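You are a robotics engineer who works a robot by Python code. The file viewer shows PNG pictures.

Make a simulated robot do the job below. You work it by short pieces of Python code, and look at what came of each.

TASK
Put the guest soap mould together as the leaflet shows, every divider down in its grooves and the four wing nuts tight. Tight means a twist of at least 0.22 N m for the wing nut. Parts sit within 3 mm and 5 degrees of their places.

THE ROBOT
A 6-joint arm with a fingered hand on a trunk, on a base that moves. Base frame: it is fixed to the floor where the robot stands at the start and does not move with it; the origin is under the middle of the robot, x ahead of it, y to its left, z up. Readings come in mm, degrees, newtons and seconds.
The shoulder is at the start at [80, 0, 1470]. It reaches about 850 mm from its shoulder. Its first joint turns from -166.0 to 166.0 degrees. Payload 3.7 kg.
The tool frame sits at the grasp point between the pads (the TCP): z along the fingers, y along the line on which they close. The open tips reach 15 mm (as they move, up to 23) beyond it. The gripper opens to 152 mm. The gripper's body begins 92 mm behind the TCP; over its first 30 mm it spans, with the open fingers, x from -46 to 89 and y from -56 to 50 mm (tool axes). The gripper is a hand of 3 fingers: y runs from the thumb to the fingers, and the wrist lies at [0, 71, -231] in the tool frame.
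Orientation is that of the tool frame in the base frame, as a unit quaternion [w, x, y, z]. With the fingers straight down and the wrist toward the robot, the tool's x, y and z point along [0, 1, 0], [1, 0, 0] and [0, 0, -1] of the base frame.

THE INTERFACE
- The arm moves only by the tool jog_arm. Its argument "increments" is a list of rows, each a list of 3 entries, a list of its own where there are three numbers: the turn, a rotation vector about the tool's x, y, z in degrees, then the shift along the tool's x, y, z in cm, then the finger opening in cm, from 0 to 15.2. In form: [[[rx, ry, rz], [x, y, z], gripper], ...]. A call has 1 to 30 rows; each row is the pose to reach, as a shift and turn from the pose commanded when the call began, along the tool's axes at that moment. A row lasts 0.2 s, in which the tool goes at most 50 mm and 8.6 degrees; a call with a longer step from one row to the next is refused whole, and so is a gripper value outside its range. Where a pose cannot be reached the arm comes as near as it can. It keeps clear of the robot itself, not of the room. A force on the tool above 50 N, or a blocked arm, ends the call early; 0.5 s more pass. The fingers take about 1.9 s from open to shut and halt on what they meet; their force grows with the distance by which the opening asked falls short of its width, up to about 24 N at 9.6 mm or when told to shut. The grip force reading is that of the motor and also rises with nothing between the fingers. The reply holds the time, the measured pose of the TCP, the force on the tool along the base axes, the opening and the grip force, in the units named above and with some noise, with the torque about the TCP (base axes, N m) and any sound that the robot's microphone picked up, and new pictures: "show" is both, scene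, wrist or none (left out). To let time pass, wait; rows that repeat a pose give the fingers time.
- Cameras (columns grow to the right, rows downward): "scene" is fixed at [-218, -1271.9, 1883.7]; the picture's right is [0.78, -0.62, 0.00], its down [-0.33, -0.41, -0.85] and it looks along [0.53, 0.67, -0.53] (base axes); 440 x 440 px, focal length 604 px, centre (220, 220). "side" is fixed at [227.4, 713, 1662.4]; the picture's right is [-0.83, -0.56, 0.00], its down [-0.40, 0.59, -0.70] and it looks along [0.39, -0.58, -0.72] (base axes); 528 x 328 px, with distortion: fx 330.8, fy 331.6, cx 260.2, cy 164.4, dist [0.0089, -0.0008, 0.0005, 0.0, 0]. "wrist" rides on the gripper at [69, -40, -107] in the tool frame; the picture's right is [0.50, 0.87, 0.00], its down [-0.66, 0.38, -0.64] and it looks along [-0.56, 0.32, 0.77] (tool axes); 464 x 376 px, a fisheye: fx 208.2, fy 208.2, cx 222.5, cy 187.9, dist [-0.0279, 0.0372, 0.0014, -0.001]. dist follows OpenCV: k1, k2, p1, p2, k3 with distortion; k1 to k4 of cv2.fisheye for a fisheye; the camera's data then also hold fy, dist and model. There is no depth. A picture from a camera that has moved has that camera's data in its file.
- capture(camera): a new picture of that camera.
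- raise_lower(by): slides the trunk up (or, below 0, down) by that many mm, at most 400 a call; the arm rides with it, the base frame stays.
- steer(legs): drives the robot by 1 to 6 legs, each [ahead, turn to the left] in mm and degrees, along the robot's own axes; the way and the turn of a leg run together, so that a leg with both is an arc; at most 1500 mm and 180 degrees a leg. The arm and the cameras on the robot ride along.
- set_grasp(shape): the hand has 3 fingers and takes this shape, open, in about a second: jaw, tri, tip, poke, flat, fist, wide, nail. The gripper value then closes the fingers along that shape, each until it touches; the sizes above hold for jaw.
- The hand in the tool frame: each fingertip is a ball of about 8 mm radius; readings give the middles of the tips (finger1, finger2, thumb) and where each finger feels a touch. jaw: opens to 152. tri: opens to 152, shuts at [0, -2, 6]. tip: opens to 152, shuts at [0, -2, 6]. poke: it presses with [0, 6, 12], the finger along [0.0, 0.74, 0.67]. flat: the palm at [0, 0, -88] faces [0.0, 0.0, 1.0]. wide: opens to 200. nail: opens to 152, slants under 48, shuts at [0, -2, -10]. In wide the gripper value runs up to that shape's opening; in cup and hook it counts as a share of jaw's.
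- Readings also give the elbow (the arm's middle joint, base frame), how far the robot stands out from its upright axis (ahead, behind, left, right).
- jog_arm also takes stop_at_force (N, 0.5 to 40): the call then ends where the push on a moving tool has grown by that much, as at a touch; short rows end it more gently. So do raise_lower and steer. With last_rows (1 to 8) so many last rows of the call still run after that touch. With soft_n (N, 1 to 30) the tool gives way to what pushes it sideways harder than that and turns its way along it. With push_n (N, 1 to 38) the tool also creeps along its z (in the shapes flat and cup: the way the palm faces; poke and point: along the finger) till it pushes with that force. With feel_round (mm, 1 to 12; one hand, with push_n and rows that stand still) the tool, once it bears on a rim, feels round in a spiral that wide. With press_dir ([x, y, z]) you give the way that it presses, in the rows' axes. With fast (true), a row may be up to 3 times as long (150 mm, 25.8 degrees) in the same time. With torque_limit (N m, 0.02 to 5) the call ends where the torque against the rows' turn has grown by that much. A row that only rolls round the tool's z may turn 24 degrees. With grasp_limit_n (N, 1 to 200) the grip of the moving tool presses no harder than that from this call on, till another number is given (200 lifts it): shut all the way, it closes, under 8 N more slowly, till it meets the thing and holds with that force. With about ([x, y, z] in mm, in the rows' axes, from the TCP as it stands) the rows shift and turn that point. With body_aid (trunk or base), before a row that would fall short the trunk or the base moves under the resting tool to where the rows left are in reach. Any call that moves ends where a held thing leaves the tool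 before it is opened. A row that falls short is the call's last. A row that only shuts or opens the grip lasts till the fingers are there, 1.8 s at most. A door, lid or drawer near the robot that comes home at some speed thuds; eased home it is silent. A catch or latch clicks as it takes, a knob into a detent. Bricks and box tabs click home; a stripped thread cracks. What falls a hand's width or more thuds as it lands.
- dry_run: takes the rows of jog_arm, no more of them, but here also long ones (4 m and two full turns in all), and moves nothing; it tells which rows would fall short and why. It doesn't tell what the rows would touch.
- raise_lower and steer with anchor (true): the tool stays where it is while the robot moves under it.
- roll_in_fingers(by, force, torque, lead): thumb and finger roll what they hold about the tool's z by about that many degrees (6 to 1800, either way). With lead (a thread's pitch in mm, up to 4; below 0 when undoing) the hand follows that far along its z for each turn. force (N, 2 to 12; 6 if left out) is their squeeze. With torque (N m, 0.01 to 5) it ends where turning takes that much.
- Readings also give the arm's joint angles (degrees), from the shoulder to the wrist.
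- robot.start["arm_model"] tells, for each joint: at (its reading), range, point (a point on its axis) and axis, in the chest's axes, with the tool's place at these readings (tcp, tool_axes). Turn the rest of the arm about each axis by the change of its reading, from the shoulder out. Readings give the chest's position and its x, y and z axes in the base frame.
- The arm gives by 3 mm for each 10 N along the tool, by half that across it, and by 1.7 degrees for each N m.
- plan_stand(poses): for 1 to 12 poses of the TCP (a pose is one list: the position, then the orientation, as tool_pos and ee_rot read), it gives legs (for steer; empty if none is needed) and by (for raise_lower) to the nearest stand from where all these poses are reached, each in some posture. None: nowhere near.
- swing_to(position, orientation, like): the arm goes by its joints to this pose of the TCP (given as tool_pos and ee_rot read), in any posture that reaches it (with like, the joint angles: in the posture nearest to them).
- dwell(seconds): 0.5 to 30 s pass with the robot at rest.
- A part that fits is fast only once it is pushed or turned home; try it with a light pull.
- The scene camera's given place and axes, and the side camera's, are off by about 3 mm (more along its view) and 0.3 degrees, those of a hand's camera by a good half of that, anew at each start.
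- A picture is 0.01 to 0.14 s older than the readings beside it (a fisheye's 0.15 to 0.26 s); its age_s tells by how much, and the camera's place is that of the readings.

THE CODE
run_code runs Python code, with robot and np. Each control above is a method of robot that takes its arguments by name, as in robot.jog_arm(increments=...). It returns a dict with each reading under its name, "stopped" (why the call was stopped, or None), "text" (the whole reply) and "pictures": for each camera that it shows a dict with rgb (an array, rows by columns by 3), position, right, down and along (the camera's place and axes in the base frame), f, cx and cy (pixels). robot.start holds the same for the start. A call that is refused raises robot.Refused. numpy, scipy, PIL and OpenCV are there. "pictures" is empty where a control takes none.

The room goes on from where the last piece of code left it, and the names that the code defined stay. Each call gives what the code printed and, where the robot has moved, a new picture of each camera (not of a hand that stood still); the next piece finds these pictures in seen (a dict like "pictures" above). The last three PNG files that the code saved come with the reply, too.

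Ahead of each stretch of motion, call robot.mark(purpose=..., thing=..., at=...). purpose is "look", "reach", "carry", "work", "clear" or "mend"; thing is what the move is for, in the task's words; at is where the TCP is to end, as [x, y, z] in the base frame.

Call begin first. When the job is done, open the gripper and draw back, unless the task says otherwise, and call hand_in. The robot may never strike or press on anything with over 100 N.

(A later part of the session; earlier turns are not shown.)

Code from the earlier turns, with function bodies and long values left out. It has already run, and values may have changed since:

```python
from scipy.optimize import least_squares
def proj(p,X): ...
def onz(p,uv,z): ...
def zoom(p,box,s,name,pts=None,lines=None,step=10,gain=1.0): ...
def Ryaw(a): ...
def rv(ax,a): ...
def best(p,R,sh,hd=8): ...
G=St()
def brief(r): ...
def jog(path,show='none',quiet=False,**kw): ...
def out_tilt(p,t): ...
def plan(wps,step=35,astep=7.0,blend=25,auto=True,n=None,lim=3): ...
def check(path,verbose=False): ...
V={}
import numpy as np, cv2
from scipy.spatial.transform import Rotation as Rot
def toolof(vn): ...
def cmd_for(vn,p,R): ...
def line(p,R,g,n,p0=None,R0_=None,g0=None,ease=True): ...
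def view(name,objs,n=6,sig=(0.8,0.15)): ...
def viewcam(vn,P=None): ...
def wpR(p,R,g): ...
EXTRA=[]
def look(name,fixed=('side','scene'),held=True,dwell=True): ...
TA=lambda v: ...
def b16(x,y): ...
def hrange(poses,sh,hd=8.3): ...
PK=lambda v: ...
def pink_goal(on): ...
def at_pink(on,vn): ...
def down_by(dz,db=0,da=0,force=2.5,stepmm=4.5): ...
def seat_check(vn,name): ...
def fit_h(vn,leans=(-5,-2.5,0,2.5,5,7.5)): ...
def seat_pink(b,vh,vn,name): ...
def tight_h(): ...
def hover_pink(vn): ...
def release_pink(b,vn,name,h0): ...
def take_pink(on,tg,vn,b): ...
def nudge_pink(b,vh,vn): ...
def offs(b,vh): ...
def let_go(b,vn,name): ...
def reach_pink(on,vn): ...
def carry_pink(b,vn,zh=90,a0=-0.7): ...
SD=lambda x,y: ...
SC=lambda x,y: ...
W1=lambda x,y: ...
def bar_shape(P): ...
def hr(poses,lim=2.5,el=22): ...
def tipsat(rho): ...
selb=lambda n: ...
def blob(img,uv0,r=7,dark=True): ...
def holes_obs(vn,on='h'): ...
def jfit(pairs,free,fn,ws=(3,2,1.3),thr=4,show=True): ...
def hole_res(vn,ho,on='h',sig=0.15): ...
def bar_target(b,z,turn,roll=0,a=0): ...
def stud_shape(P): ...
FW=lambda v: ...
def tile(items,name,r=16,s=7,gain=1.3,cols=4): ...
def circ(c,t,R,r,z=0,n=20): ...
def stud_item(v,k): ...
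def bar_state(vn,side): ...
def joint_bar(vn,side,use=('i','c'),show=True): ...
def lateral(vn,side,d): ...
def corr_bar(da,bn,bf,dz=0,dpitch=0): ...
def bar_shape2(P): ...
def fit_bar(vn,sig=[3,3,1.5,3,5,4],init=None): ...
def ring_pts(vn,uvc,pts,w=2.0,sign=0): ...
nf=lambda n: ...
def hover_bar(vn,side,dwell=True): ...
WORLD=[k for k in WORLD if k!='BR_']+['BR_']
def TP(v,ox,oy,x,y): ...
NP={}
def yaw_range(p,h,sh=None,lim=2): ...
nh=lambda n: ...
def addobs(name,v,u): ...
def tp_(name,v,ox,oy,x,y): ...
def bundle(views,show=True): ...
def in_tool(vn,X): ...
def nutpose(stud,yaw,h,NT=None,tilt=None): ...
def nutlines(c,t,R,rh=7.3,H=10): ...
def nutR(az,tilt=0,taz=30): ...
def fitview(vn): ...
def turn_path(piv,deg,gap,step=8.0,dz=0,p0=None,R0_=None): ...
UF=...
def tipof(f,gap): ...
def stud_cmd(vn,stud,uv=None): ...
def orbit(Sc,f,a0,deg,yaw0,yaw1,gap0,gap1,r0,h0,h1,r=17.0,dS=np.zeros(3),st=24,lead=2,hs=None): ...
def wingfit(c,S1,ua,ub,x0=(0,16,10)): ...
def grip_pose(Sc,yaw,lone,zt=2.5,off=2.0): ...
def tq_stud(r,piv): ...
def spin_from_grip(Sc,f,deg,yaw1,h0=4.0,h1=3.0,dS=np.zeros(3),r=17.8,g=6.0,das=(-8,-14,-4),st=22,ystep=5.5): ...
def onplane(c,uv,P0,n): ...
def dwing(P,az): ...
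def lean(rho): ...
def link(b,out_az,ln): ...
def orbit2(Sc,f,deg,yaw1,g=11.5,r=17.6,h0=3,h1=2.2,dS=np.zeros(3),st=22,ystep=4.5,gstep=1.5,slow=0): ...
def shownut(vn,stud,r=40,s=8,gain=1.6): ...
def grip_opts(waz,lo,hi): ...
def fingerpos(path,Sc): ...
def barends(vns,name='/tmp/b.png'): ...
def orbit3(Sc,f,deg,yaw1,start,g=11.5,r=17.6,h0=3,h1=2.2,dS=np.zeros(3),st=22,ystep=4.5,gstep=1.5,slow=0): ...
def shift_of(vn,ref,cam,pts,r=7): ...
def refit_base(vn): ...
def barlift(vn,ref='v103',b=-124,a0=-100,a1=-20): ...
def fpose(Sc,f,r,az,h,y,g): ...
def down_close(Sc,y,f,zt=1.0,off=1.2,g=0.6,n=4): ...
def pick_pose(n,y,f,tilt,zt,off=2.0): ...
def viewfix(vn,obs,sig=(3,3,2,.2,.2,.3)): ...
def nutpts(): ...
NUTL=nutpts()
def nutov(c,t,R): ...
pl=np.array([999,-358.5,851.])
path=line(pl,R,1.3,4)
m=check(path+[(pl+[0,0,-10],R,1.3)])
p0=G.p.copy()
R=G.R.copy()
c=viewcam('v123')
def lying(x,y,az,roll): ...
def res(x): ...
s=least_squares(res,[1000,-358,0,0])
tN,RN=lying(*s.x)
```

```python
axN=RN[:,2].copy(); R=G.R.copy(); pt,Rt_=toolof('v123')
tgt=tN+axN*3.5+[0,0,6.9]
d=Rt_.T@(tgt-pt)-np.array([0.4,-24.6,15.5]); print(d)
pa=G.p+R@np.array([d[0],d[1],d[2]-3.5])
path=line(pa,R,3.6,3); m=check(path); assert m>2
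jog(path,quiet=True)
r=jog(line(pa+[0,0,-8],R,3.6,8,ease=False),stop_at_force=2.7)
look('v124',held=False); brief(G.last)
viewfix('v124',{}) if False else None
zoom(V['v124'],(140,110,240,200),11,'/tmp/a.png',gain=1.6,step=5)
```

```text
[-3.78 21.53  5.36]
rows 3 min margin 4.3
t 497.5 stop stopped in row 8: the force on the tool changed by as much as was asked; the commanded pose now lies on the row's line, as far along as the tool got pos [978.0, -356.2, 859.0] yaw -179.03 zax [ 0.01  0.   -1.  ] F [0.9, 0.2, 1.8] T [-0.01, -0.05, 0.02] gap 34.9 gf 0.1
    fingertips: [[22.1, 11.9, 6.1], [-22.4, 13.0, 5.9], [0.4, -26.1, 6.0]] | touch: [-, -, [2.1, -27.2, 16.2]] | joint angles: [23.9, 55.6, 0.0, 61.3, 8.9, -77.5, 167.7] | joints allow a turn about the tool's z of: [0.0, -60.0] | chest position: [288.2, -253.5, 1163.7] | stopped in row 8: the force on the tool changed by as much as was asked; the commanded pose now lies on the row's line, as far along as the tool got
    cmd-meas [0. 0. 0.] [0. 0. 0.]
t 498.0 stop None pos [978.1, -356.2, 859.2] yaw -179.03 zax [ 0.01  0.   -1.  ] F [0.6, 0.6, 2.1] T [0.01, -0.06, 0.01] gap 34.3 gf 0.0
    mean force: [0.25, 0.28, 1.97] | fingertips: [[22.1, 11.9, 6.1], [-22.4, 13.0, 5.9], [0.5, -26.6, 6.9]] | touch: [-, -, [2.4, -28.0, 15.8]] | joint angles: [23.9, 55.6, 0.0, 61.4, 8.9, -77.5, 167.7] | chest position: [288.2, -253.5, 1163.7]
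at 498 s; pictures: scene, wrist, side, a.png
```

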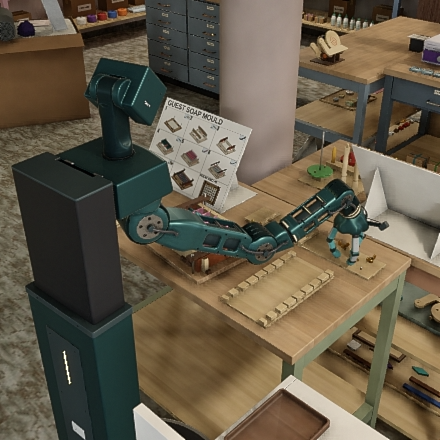

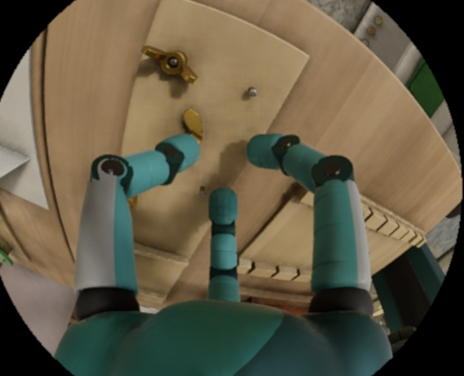

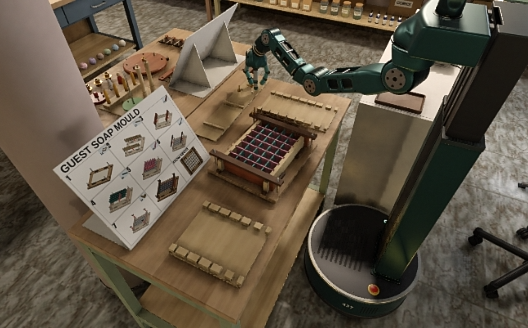

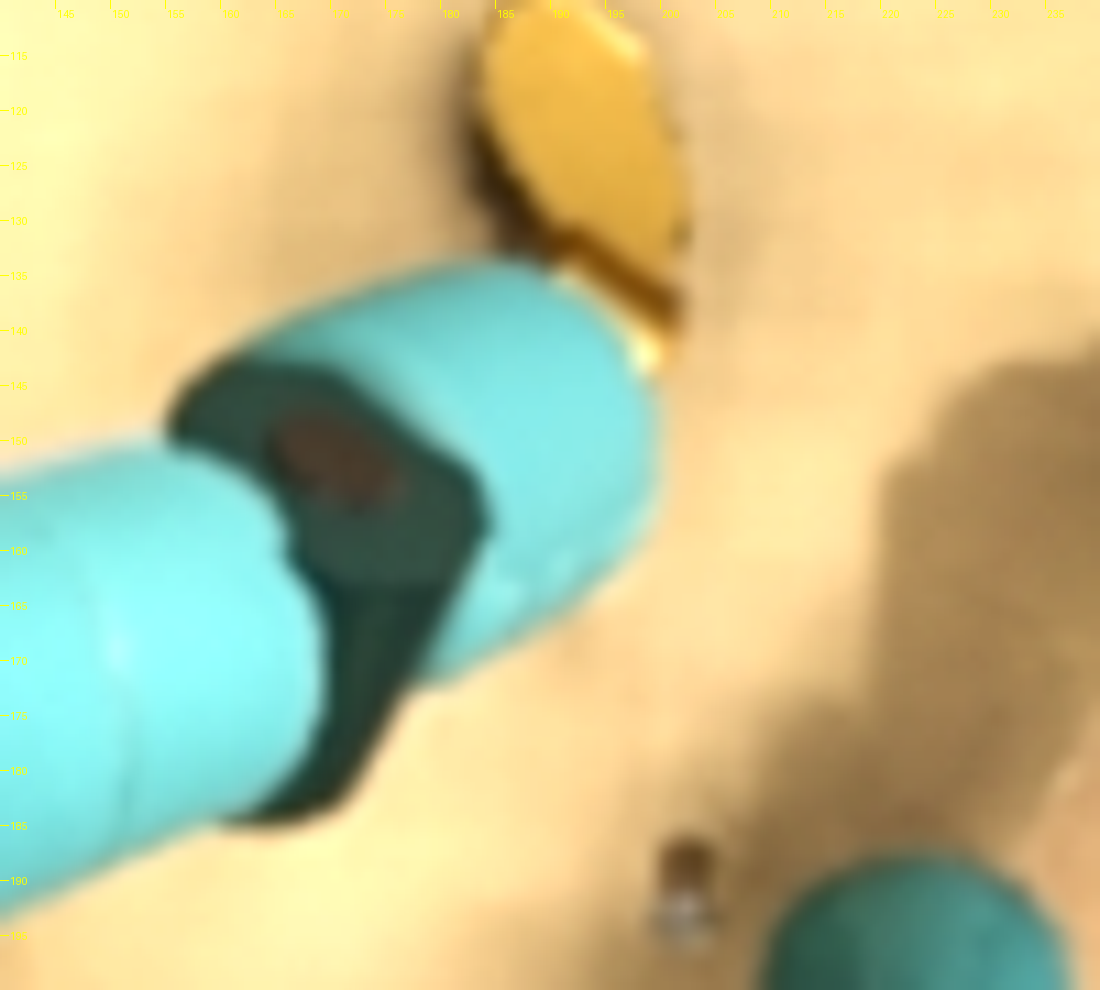

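```python
viewfix('v124',{'n3':(173,62.2),'peg4':(253.3,93.5),'c2':(309,56),'peg2':(202,193)})
c=viewcam('v124'); print(in_tool('v124',tN))
def res2(x):
    t,R=lying(x[0],x[1],x[2],16); s=1 if R[1,0]<0 else -1
    up=2*(1 if R[2,1]>0 else -1)
    P=lambda r_,h,sg=1: t+R@np.array([sg*s*r_,up,h+10])
    return np.r_[proj(c,P(17.4,4))[0]-(198.5-0.9,114.5-0.5),proj(c,P(8.9,8.7))[0]-(184.3-0.2,119.5),proj(c,P(11,-5.3))[0]-(202.6-0.2,128+0.5),(x[2]+12)/3]
s2=least_squares(res2,s.x[:3]); print(s2.x,s2.fun.round(1))
tN2,RN2=lying(*s2.x,16); q=in_tool('v124',tN2); print(q)
pt,Rt_=toolof('v124'); print('contact in nut frame',RN2.T@(pt+Rt_@np.array([1.6,-27.2,16])-tN2),(pt+Rt_@np.array([0.5,-26.6,6.9])-tN2)@np.cross(RN2[:,2],[0,0,1]))
tile([('v124',(190,135),'fit',nutov(c,tN2,RN2))],'/tmp/a.png',r=32,s=12,gain=1.5,cols=1)
```

```text
[-2.94  1.09  1.22 -0.02  0.03 -0.25] [-0.   0.  -0.4 -1.5  0.4  1.4  0.   0.1]
[ -0.52 -19.72  21.18]
[ 995.67 -354.52  -11.18] [ 0.1 -0.5 -0.1 -0.2  0.   0.7  0.3]
[  0.71 -20.08  21.17]
contact in nut frame [-2.   -4.84  7.12] -1.509422534453279
at 498 s; pictures: a.png
```

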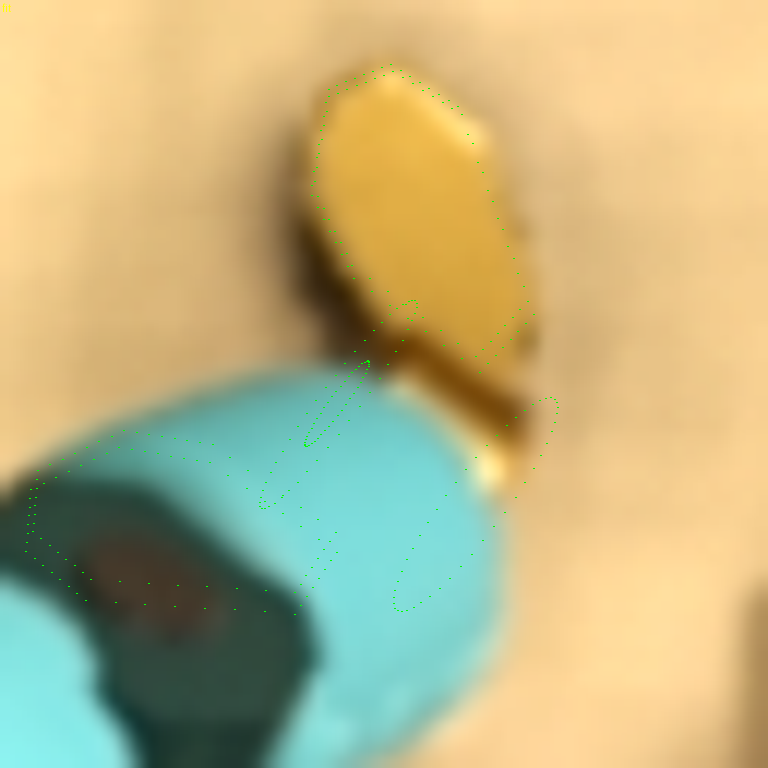

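```python
axN=RN2[:,2].copy(); side=np.cross(axN,[0,0,1.]); R=G.R.copy(); p0=G.p.copy()
p1=p0-axN*3.5+side*1.4
jog([(p0+[0,0,2]-axN*1,R,3.6),(p1+[0,0,1.8],R,3.6),(p1+[0,0,0.2],R,3.6)],quiet=True)
p1=G.p.copy()
path=[(p1,R,3.6)]*2+[(p1-axN*x+[0,0,z],R,3.6) for x,z in zip(np.linspace(1.6,19,12),[0,0.1,0.2,0.3,0.3,0.3,0.2,0,-0.4,-0.9,-1.5,-2.2])]
r=jog(path,push_n=2)
look('v125',held=False); brief(G.last)
zoom(V['v125'],(130,100,240,200),10,'/tmp/a.png',gain=1.6,step=5)
```

```text
t 502.0 stop None pos [955.0, -353.6, 849.6] yaw -178.87 zax [ 0.01  0.   -1.  ] F [-0.8, 0.1, -0.3] T [0.0, -0.03, 0.03] gap 36.2 gf 0.0
    fingertips: [[22.1, 11.9, 6.1], [-22.4, 13.0, 5.9], [0.0, -25.5, 5.9]] | joint angles: [24.1, 50.6, 0.0, 70.5, 8.9, -81.7, 168.1] | joints allow a turn about the tool's z of: [0.0, -70.0] | chest position: [288.5, -253.5, 1163.6]
    cmd-meas [0. 0. 0.] [0. 0. 0.]
t 502.5 stop None pos [955.0, -353.7, 849.7] yaw -178.87 zax [ 0.01  0.   -1.  ] F [-0.4, -0.7, 0.4] T [-0.02, -0.01, -0.02] gap 36.2 gf 0.0
    mean force: [0.04, 0.04, 0.02] | fingertips: [[22.1, 11.9, 6.1], [-22.4, 13.0, 5.9], [0.0, -25.5, 5.9]] | joint angles: [24.1, 50.6, 0.0, 70.5, 8.9, -81.7, 168.1] | chest position: [288.5, -253.5, 1163.6]
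at 503 s; pictures: scene, wrist, side, a.png
```

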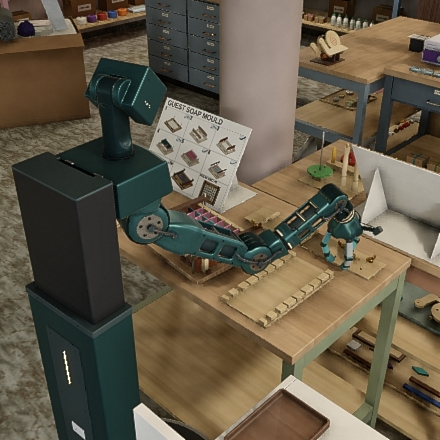

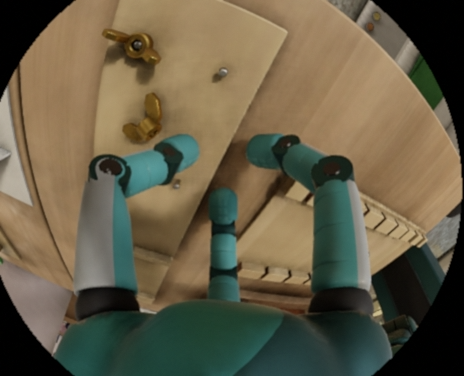

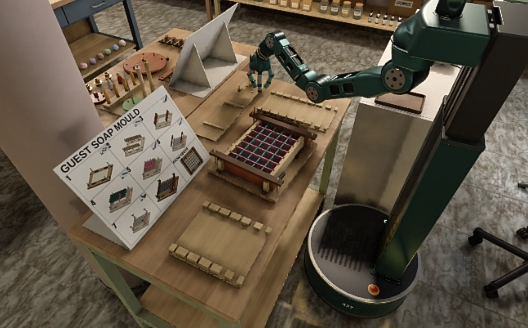

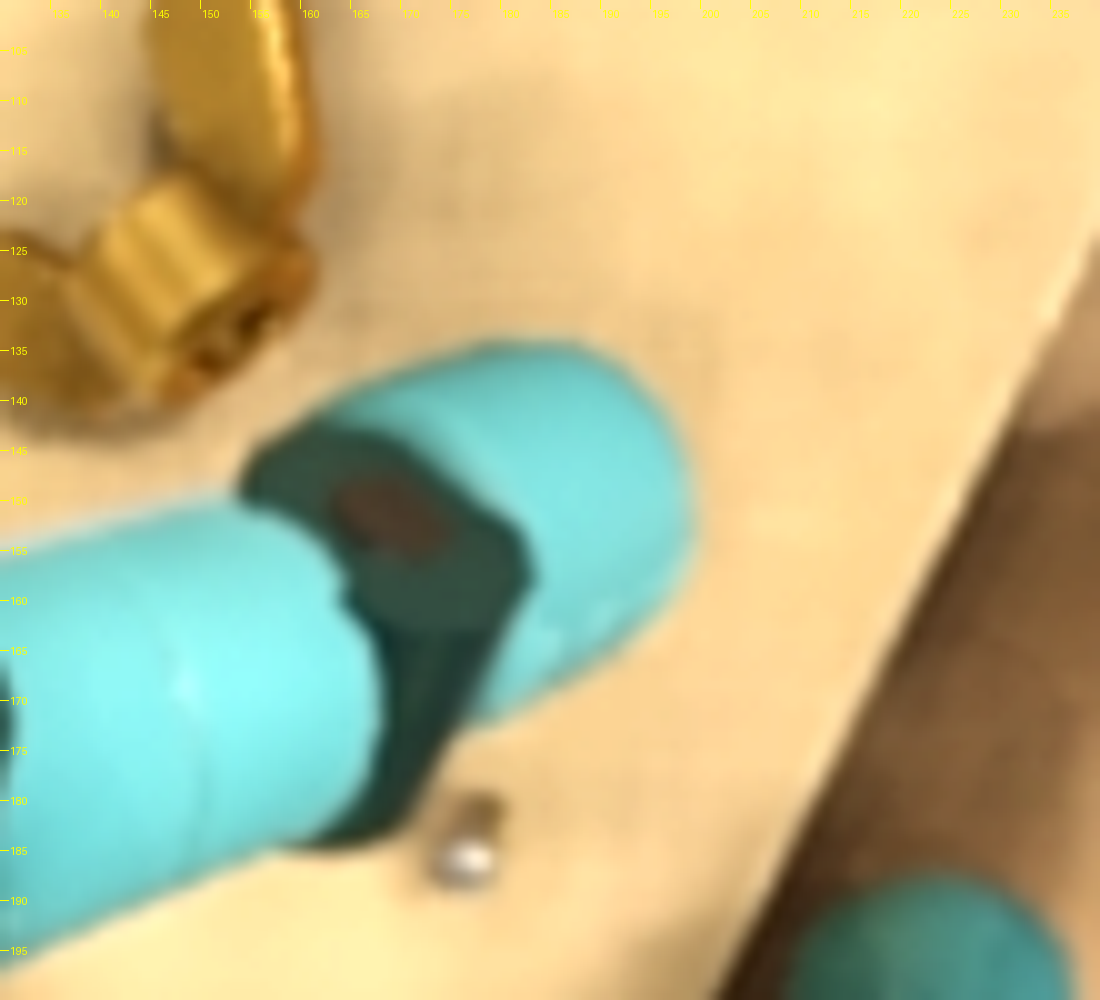

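```python
view('v125b',WORLD,n=16)
zoom(V['v125b'],(105,80,185,155),13,'/tmp/b.png',gain=1.5,step=5)
viewfix('v125',{'n3':(136.3,45),'peg4':(224.3,71.5),'c2':(286.5,32.5),'peg2':(176.7,185.7)})
c=viewcam('v125'); print(onz(c,(148,128),838)[0],in_tool('v125',onz(c,(148,128),838)[0]))
```

```text
[-3.85  1.21  2.19  0.01  0.04 -0.34] [ 0.4 -0.2 -1.3  0.2  0.3 -0.  -0.1  0.2]
[1008.63 -351.55  838.  ] [  0.48 -55.62  14.5 ]
at 503 s; pictures: b.png
```

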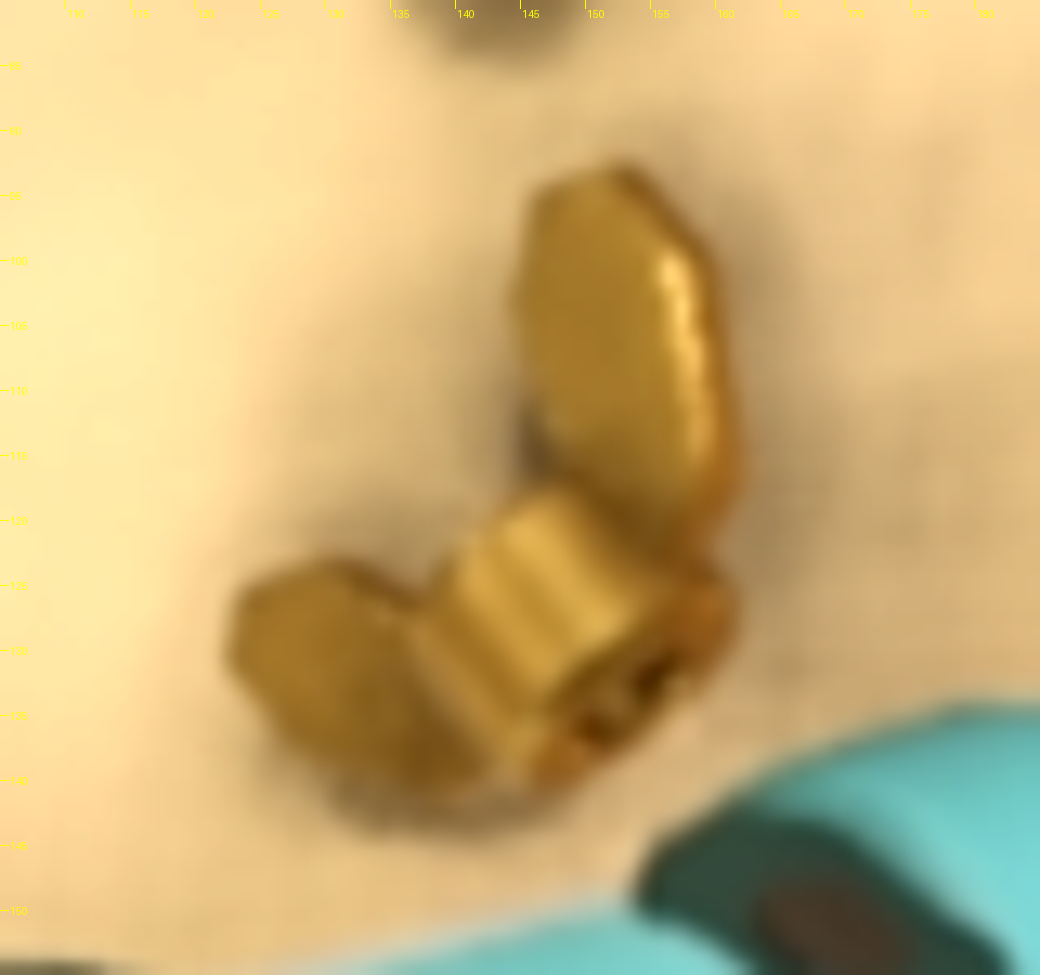

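```python
ALLN=np.vstack(NUTL)
def nutfit(c,obs,x0,ztray=830.7,wz=1.0):
    def pose(x): return x[:3],Rot.from_rotvec(x[3:]).as_matrix()
    def f(x):
        t,R=pose(x); out=[proj(c,t+R@np.array(P,float))[0]-u for P,u in obs]
        return np.r_[np.concatenate(out),((ALLN@R.T+t)[:,2].min()-ztray)*wz]
    s=least_squares(f,x0,loss='soft_l1'); print(s.fun.round(1)); return pose(s.x)
t0,R0n=lying(1003,-352,-10,0); sgn=1 if R0n[1,0]<0 else -1; up=2*(1 if R0n[2,1]>0 else -1)
obs=[((sgn*17.4,up,14),(158.3,99.5)),((sgn*17,up,19.3),(152,93)),((sgn*13.8,up,21.4),(146.3,94.7)),((sgn*8.9,up,18.7),(144.7,103)),
     ((-sgn*17,up,19.3),(122.3,130)),((-sgn*13.8,up,21.4),(124,125)),((-sgn*8.9,up,18.7),(130.5,123.8)),((-sgn*17.4,up,14),(128,137)),((0,0,0.5),(153.5,133.5))]
tN,RN=nutfit(c,obs,np.r_[t0,Rot.from_matrix(R0n).as_rotvec()]); print(tN,RN.round(2),'axis az',np.degrees(np.arctan2(RN[1,2],RN[0,2])),'elev',np.degrees(np.arcsin(RN[2,2])),'roll',np.degrees(np.arcsin(RN[2,0])))
tile([('v125b',(143,118),'fit',nutov(c,tN,RN))],'/tmp/a.png',r=32,s=13,gain=1.5,cols=1)
```

```text
[-1.2 -0.7  0.   0.5  0.9  0.3  0.1  0.5  1.   0.6  0.   0.2 -0.7 -0.9 -1.1 -0.5  0.6 -0.2  0.1]
[1002.58 -352.15  842.41] [[-0.28 -0.41  0.87]
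 [-0.96  0.15 -0.24]
 [-0.03 -0.9  -0.44]] axis az -15.366477864980324 elev -25.90176122332836 roll -1.7621531160210986
at 503 s; pictures: a.png
```

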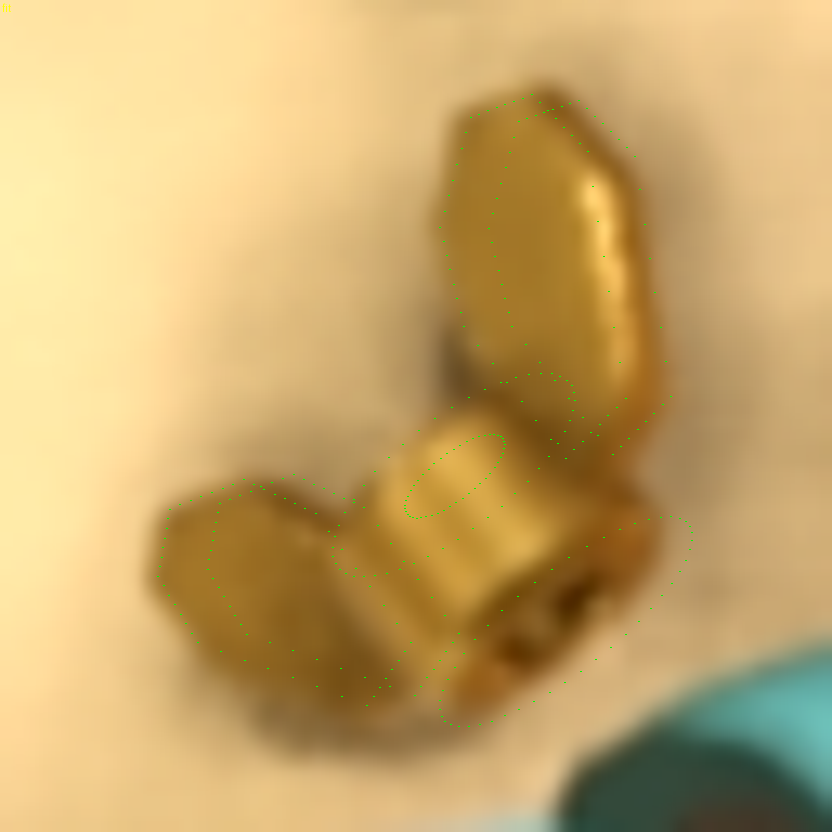

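```python
c=viewcam('v116')
zoom(V['v116'],(0,90,130,230),7,'/tmp/a.png',gain=1.3)
for uv in [(45,118),(57,116),(82,182),(90,178)]: print(uv,onz(c,uv,841)[0].round(),onz(c,uv,830.7)[0].round())
c=viewcam('v123'); zoom(V['v123'],(110,200,230,310),7,'/tmp/b.png',gain=1.3)
print(EXTRA)
```

```text
(45, 118) [1030. -187.  841.] [1029. -176.  831.]
(57, 116) [1029. -203.  841.] [1027. -193.  831.]
(82, 182) [ 959. -203.  841.] [ 952. -192.  831.]
(90, 178) [ 963. -216.  841.] [ 957. -206.  831.]
[]
at 503 s; pictures: a.png, b.png
```

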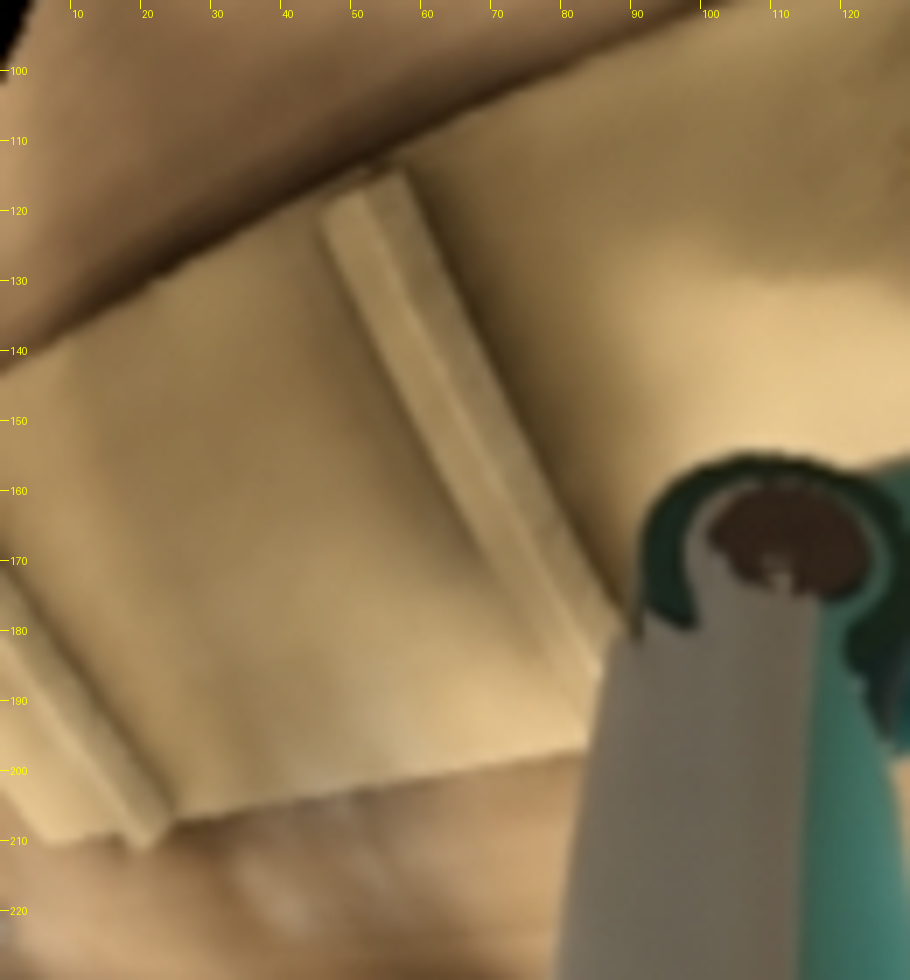

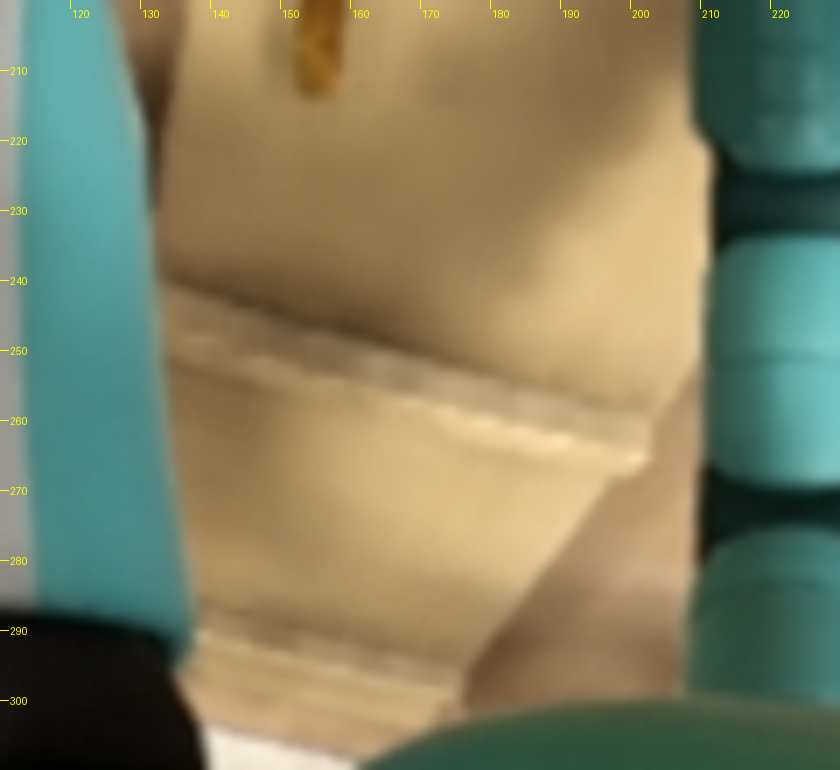

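```python
c=viewcam('v117')
for uv in [(78,168),(97,130),(112,60),(95,205)]: print(uv,onz(c,uv,823)[0].round())
axh=np.r_[RN[:2,2]/np.linalg.norm(RN[:2,2]),0]; fwd=-axh
rim=tN+RN@np.array([0,np.sign(RN[2,1])*6.9,1.0]); print('rim',rim,fwd)
yF=np.degrees(np.arctan2(axh[1],axh[0]))-90-60; print(yF)
def f1pose(ball,tilt,g=13.0,y=yF):
    R=out_tilt(np.array([1020,-283,0]),tilt)@Ryaw(y); return ball-R@tipof('f1',g),R
outw=Ryaw(yF)@UF['f1']
b0=rim+outw*2.8+fwd*0.7+[0,0,7.6]
for tl in (0,1,2,3):
    ps=[f1pose(b0+[0,0,14],tl),f1pose(b0+[0,0,-2],tl),f1pose(b0+fwd*23+[0,0,-11],tl)]
    print(tl,[best(p,R,G.sh,G.hd)[1] if best(p,R,G.sh,G.hd)[1] is None else best(p,R,G.sh,G.hd)[1].round() for p,R in ps])
p,R=f1pose(b0+fwd*23+[0,0,-11],1.5); print([(p+R@tipof(k,13)).round() for k in UF])
p,R=f1pose(b0,1.5); print([(p+R@tipof(k,13)).round() for k in UF])
```

```text
(78, 168) [1157. -248.  823.]
(97, 130) [1140. -307.  823.]
(112, 60) [1144. -376.  823.]
(95, 205) [1128. -199.  823.]
rim [1006.28 -353.42  848.18] [-0.96  0.26 -0.  ]
-165.3664778649803
0 [array([ 18.,  69.,  36.,  14., -68., 158.]), array([ 18.,  68.,  34.,  15., -65., 157.]), array([ 18.,  60.,  51.,  14., -73., 160.])]
1 [array([ 18.,  67.,  40.,  14., -68., 158.]), array([ 18.,  66.,  38.,  15., -66., 158.]), array([ 18.,  59.,  53.,  14., -73., 160.])]
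2 [array([ 18.,  66.,  43.,  14., -69., 158.]), array([ 18.,  65.,  42.,  15., -67., 158.]), array([ 18.,  58.,  55.,  14., -73., 160.])]
3 [array([ 18.,  64.,  46.,  14., -70., 159.]), array([ 18.,  63.,  44.,  15., -67., 158.]), array([ 18.,  57.,  57.,  14., -73., 160.])]
[array([ 983., -350.,  845.]), array([ 951., -227.,  844.]), array([1073., -261.,  847.])]
[array([1005., -356.,  856.]), array([ 973., -234.,  855.]), array([1095., -267.,  858.])]
at 503 s; pictures: none, as the robot has not moved
```

```python
ph,Rh=cmd_for('v125',*f1pose(b0+[0,0,14],0))
path=plan([(G.p+[0,2,27],-177,4.2),wpR(ph,Rh,13.0)],blend=10,step=20,auto=False)
m=check(path,True); assert m>2
robot.mark(purpose='mend',thing='second wing nut',at=[float(x) for x in ph+[0,0,-14]])
jog(path+[path[-1]]*2); look('v126',held=False); brief(G.last)
c=viewcam('v126')
zoom(V['v126'],(250,50,390,170),8,'/tmp/a.png',gain=1.4,lines=[])
print(proj(c,rim))
```

```text
[ 955. -353.  858.] -178 tilt 0 3.8 [ 24.  52.  70.   9. -83. 168.]
[ 957. -350.  875.] -177 tilt 0 4.5 [ 24.  54.  70.  10. -85. 167.]
[ 968. -339.  876.] -175 tilt 0 5.9 [ 23.  55.  66.  11. -83. 166.]
[ 980. -329.  875.] -173 tilt 0 7.3 [ 22.  57.  62.  11. -81. 164.]
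[ 991. -319.  875.] -171 tilt 0 8.7 [ 21.  60.  57.  12. -78. 163.]
[1002. -309.  874.] -169 tilt 0 10.1 [ 20.  62.  51.  13. -75. 161.]
[1014. -299.  874.] -167 tilt 0 11.5 [ 19.  65.  44.  14. -71. 160.]
[1022. -291.  873.] -166 tilt 0 12.5 [ 18.  68.  38.  15. -68. 158.]
[1026. -287.  873.] -165 tilt 0 13.0 [ 18.  70.  34.  15. -66. 157.]
rows 9 min margin 4.4
t 505.2 stop None pos [1025.3, -286.1, 874.7] yaw -165.14 zax [-0.  0. -1.] F [-0.4, -0.4, -0.5] T [0.0, -0.02, 0.0] gap 128.6 gf 0.1
    mean force: [0.05, -0.03, -0.14] | fingertips: [[63.0, 36.1, 5.8], [-62.7, 36.5, 7.1], [0.6, -72.9, 6.3]] | joint angles: [17.9, 69.1, 0.0, 34.8, 14.8, -66.7, 157.4] | joints allow a turn about the tool's z of: [10.0, -10.0] | chest position: [288.5, -253.5, 1163.7]
    cmd-meas [ 0.96 -1.28 -1.58] [-0.14 -0.17  0.21]
t 505.7 stop None pos [1025.3, -286.2, 874.7] yaw -165.14 zax [-0.  0. -1.] F [0.9, -0.3, 0.3] T [0.02, -0.04, 0.0] gap 130.3 gf 0.1
    mean force: [-0.21, 0.11, 0.2] | fingertips: [[63.0, 36.1, 5.8], [-62.7, 36.5, 7.1], [-0.1, -73.7, 5.2]] | joint angles: [17.9, 69.1, 0.0, 34.8, 14.8, -66.8, 157.4] | chest position: [288.5, -253.5, 1163.7]
[[310.82 115.99]]
at 506 s; pictures: scene, wrist, side, a.png
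```

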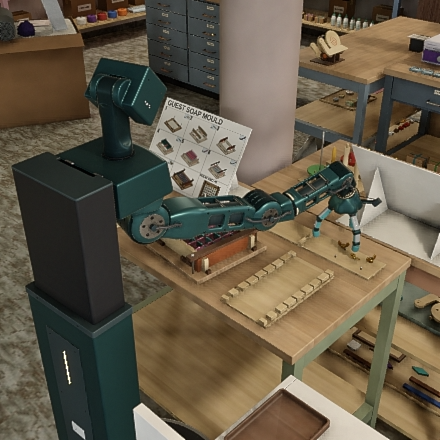

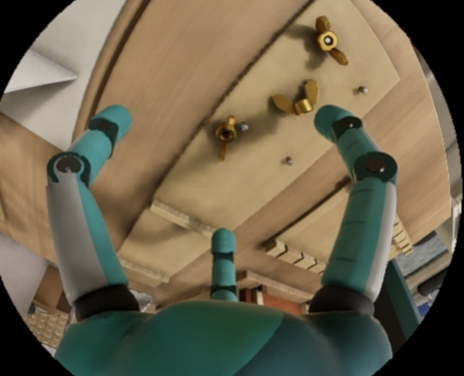

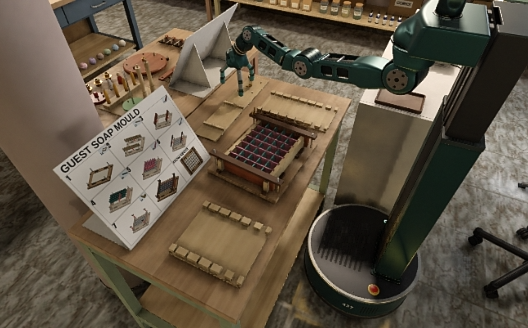

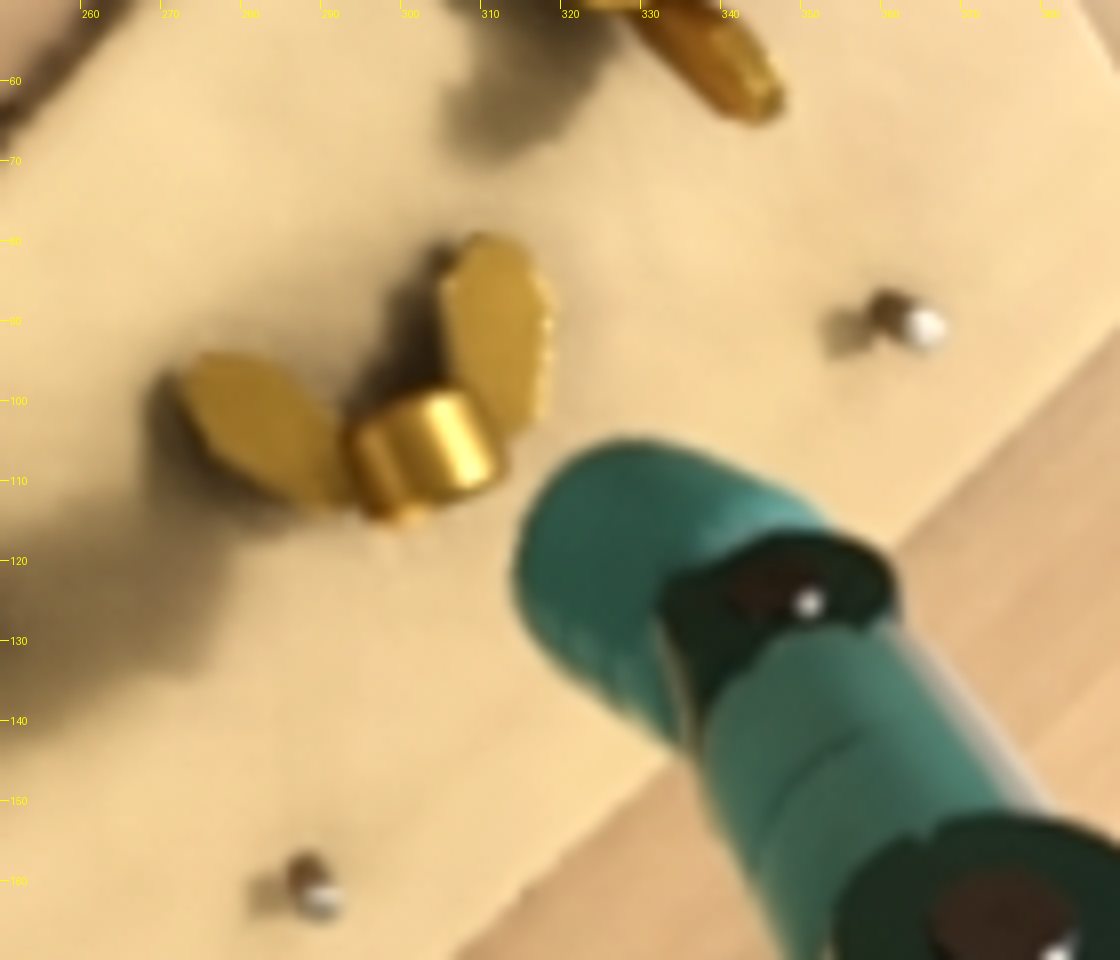

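```python
viewfix('v126',{'n3':(328.3,41),'peg4':(365.7,90.7),'c2':(399.5,79),'peg2':(290.3,162.5),'n1':(228,133.3),'peg1':(245.3,127.7)})
c=viewcam('v126')
obs=[((sgn*17.4,up,14),(318.7,88)),((sgn*17,up,19.3),(315.5,80.3)),((sgn*13.8,up,21.4),(310,79.5)),((sgn*8.9,up,18.7),(305.3,86)),
     ((-sgn*17,up,19.3),(272,98)),((-sgn*13.8,up,21.4),(275.5,94.3)),((-sgn*8.9,up,18.7),(283.5,95)),((-sgn*17.4,up,14),(276,105.5)),((0,np.sign(up)*6.9,1),(307,111.5))]
tN,RN=nutfit(c,obs,np.r_[tN,Rot.from_matrix(RN).as_rotvec()]); print(tN,'axis az',np.degrees(np.arctan2(RN[1,2],RN[0,2])),'elev',np.degrees(np.arcsin(RN[2,2])),'roll',np.degrees(np.arcsin(RN[2,0])))
rim=tN+RN@np.array([0,np.sign(RN[2,1])*6.9,1.0]); print(rim,in_tool('v126',rim))
tile([('v126',(297,100),'fit',nutov(c,tN,RN)+[proj(c,rim)])],'/tmp/a.png',r=32,s=13,gain=1.5,cols=1)
```

```text
[-2.02  0.14  2.69 -0.05  0.   -0.57] [ 0.3 -0.  -0.7 -0.3  0.2  1.1  0.1 -0.1 -0.7  0.9  0.3 -0.7]
[-0.1 -0.7 -0.6  0.6 -0.3  0.4  0.2 -0.4  1.3  0.4  0.5 -0.1  0.2 -0.2  0.  -0.4 -1.3  0.2  0.4]
[1003.94 -351.39  844.03] axis az -17.233884014920225 elev -28.02720605465697 roll 4.634921971289758
[1008.05 -352.    849.63] [59.91 32.16 26.83]
at 506 s; pictures: a.png
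```

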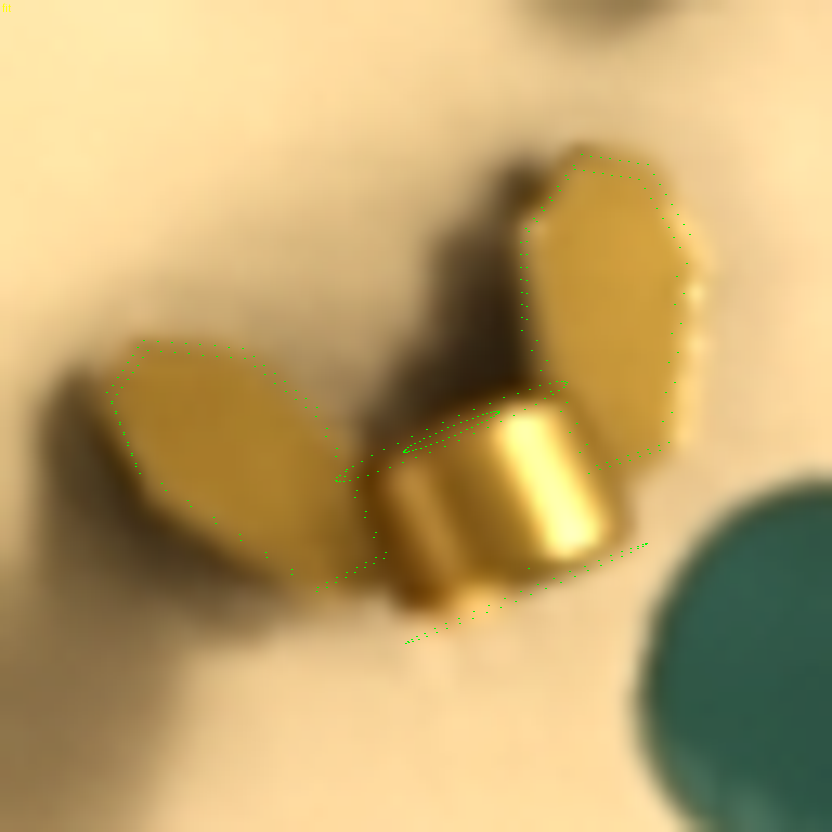

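```python
rim=onz(c,(305.8,111.3),846.8)[0]; axh=np.r_[np.cos(np.radians(-16.5)),np.sin(np.radians(-16.5)),0]; fwd=-axh
pt,Rt_=toolof('v126'); ballw=pt+Rt_@np.array([63,36.1,5.8]); tgt=rim+outw*2.6+fwd*0.3+[0,0,7.6]; d=tgt-ballw; print(rim,d)
R=G.R.copy(); pa=G.p+d+[0,0,4]
jog(line(pa,R,13.0,3),quiet=True)
r=jog(line(pa+[0,0,-8],R,13.0,10,ease=False),stop_at_force=2.6)
look('v127',held=False,fixed=()); brief(G.last)
zoom(V['v127'],(270,60,370,160),9,'/tmp/a.png',gain=1.4,step=5)
```

```text
[1006.75 -352.48  846.8 ] [  0.73   1.12 -16.25]
t 508.9 stop None pos [1026.3, -285.3, 855.1] yaw -165.14 zax [-0. -0. -1.] F [-0.2, 0.7, 1.4] T [-0.08, 0.01, -0.03] gap 130.4 gf 0.0
    fingertips: [[64.3, 37.4, 5.7], [-62.7, 36.5, 7.1], [-0.1, -73.7, 5.2]] | touch: [[63.4, 37.7, 12.6], -, -] | joint angles: [17.6, 68.6, 0.0, 31.7, 15.0, -63.1, 156.5] | joints allow a turn about the tool's z of: [10.0, -10.0] | chest position: [288.4, -253.6, 1163.7]
    cmd-meas [ 0.69 -0.95 -2.24] [ 0.03 -0.15  0.21]
t 509.4 stop None pos [1026.1, -285.2, 854.9] yaw -165.05 zax [ 0. -0. -1.] F [0.7, -1.1, 1.0] T [-0.11, 0.03, 0.01] gap 130.6 gf 0.0
    mean force: [0.39, -0.29, 0.95] | fingertips: [[64.3, 37.4, 5.7], [-62.7, 36.5, 7.1], [-0.1, -73.7, 5.2]] | touch: [[65.8, 38.6, 13.0], -, -] | joint angles: [17.6, 68.6, 0.0, 31.6, 15.0, -63.1, 156.5] | chest position: [288.3, -253.6, 1163.7]
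at 509 s; pictures: scene, wrist, side, a.png
```

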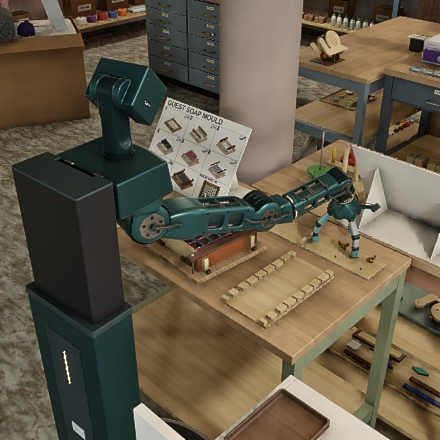

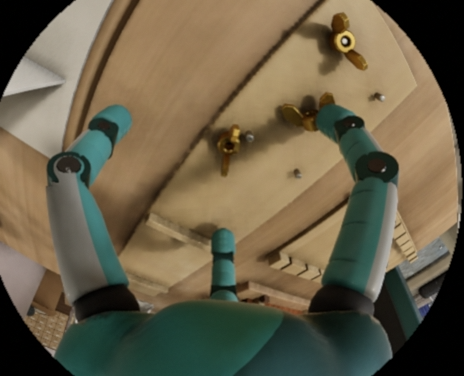

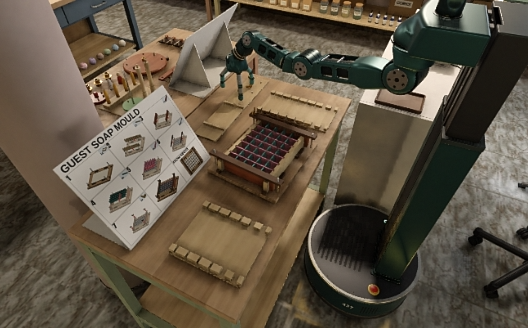

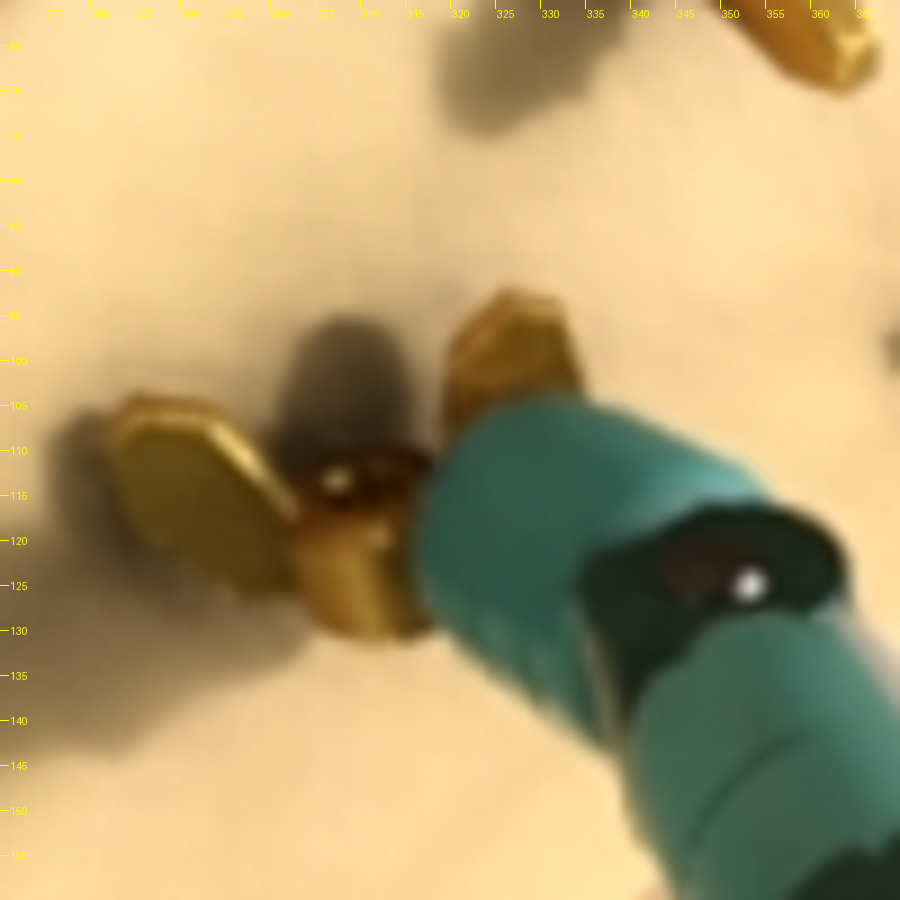

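```python
zoom(V['v127'],(200,0,430,190),4,'/tmp/b.png',gain=1.3,pts=proj(viewcam('v127'),[NP[k] for k in ('n3','peg4','c2','peg2','n1','peg1')]))
viewfix('v127',{'n3':(345.3,41.5),'peg4':(381.5,97.3),'c2':(416,85),'peg2':(298.5,175.5),'n1':(230.5,145.8),'peg1':(251,139)})
c=viewcam('v127')
obs=[((sgn*17,up,19.3),(332,94.5)),((sgn*13.8,up,21.4),(327,93.5)),((sgn*8.9,up,18.7),(321,101)),
     ((-sgn*17,up,19.3),(282.5,109.5)),((-sgn*13.8,up,21.4),(285.5,106)),((-sgn*8.9,up,18.7),(294.5,107.5)),((-sgn*17.4,up,14),(286,117.5)),((0,0,9.5),(311,113.5))]
tN,RN=nutfit(c,obs,np.r_[tN,Rot.from_matrix(RN).as_rotvec()],ztray=829.8); print(tN,'axis az',np.degrees(np.arctan2(RN[1,2],RN[0,2])),'elev',np.degrees(np.arcsin(RN[2,2])),'roll',np.degrees(np.arcsin(RN[2,0])))
pt,Rt_=toolof('v127'); ballw=pt+Rt_@np.array([64.3,37.4,5.7]); print(ballw,RN.T@(ballw-tN),(ballw-tN)@outw)
tile([('v127',(308,112),'fit',nutov(c,tN,RN))],'/tmp/a.png',r=32,s=13,gain=1.5,cols=1)
```

```text
[-3.42  1.3   2.79 -0.08  0.06 -0.72] [ 0.   0.  -0.3 -0.1  0.3  0.6  0.4  0.  -0.1  0.3 -0.2 -1.2]
[ 0.3  0.6 -0.3  0.1 -0.4 -1.6  0.2  0.8  0.6  0.1  0.1 -0.2 -0.9 -0.5  0.3  0.1  0.1]
[1000.12 -349.61  837.45] axis az -15.026689414173363 elev 3.595513265031602 roll 14.936101241419058
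[1004.65 -355.78  851.06] [  8.02 -11.52   6.82] 4.73920359567684
at 509 s; pictures: b.png, a.png
```

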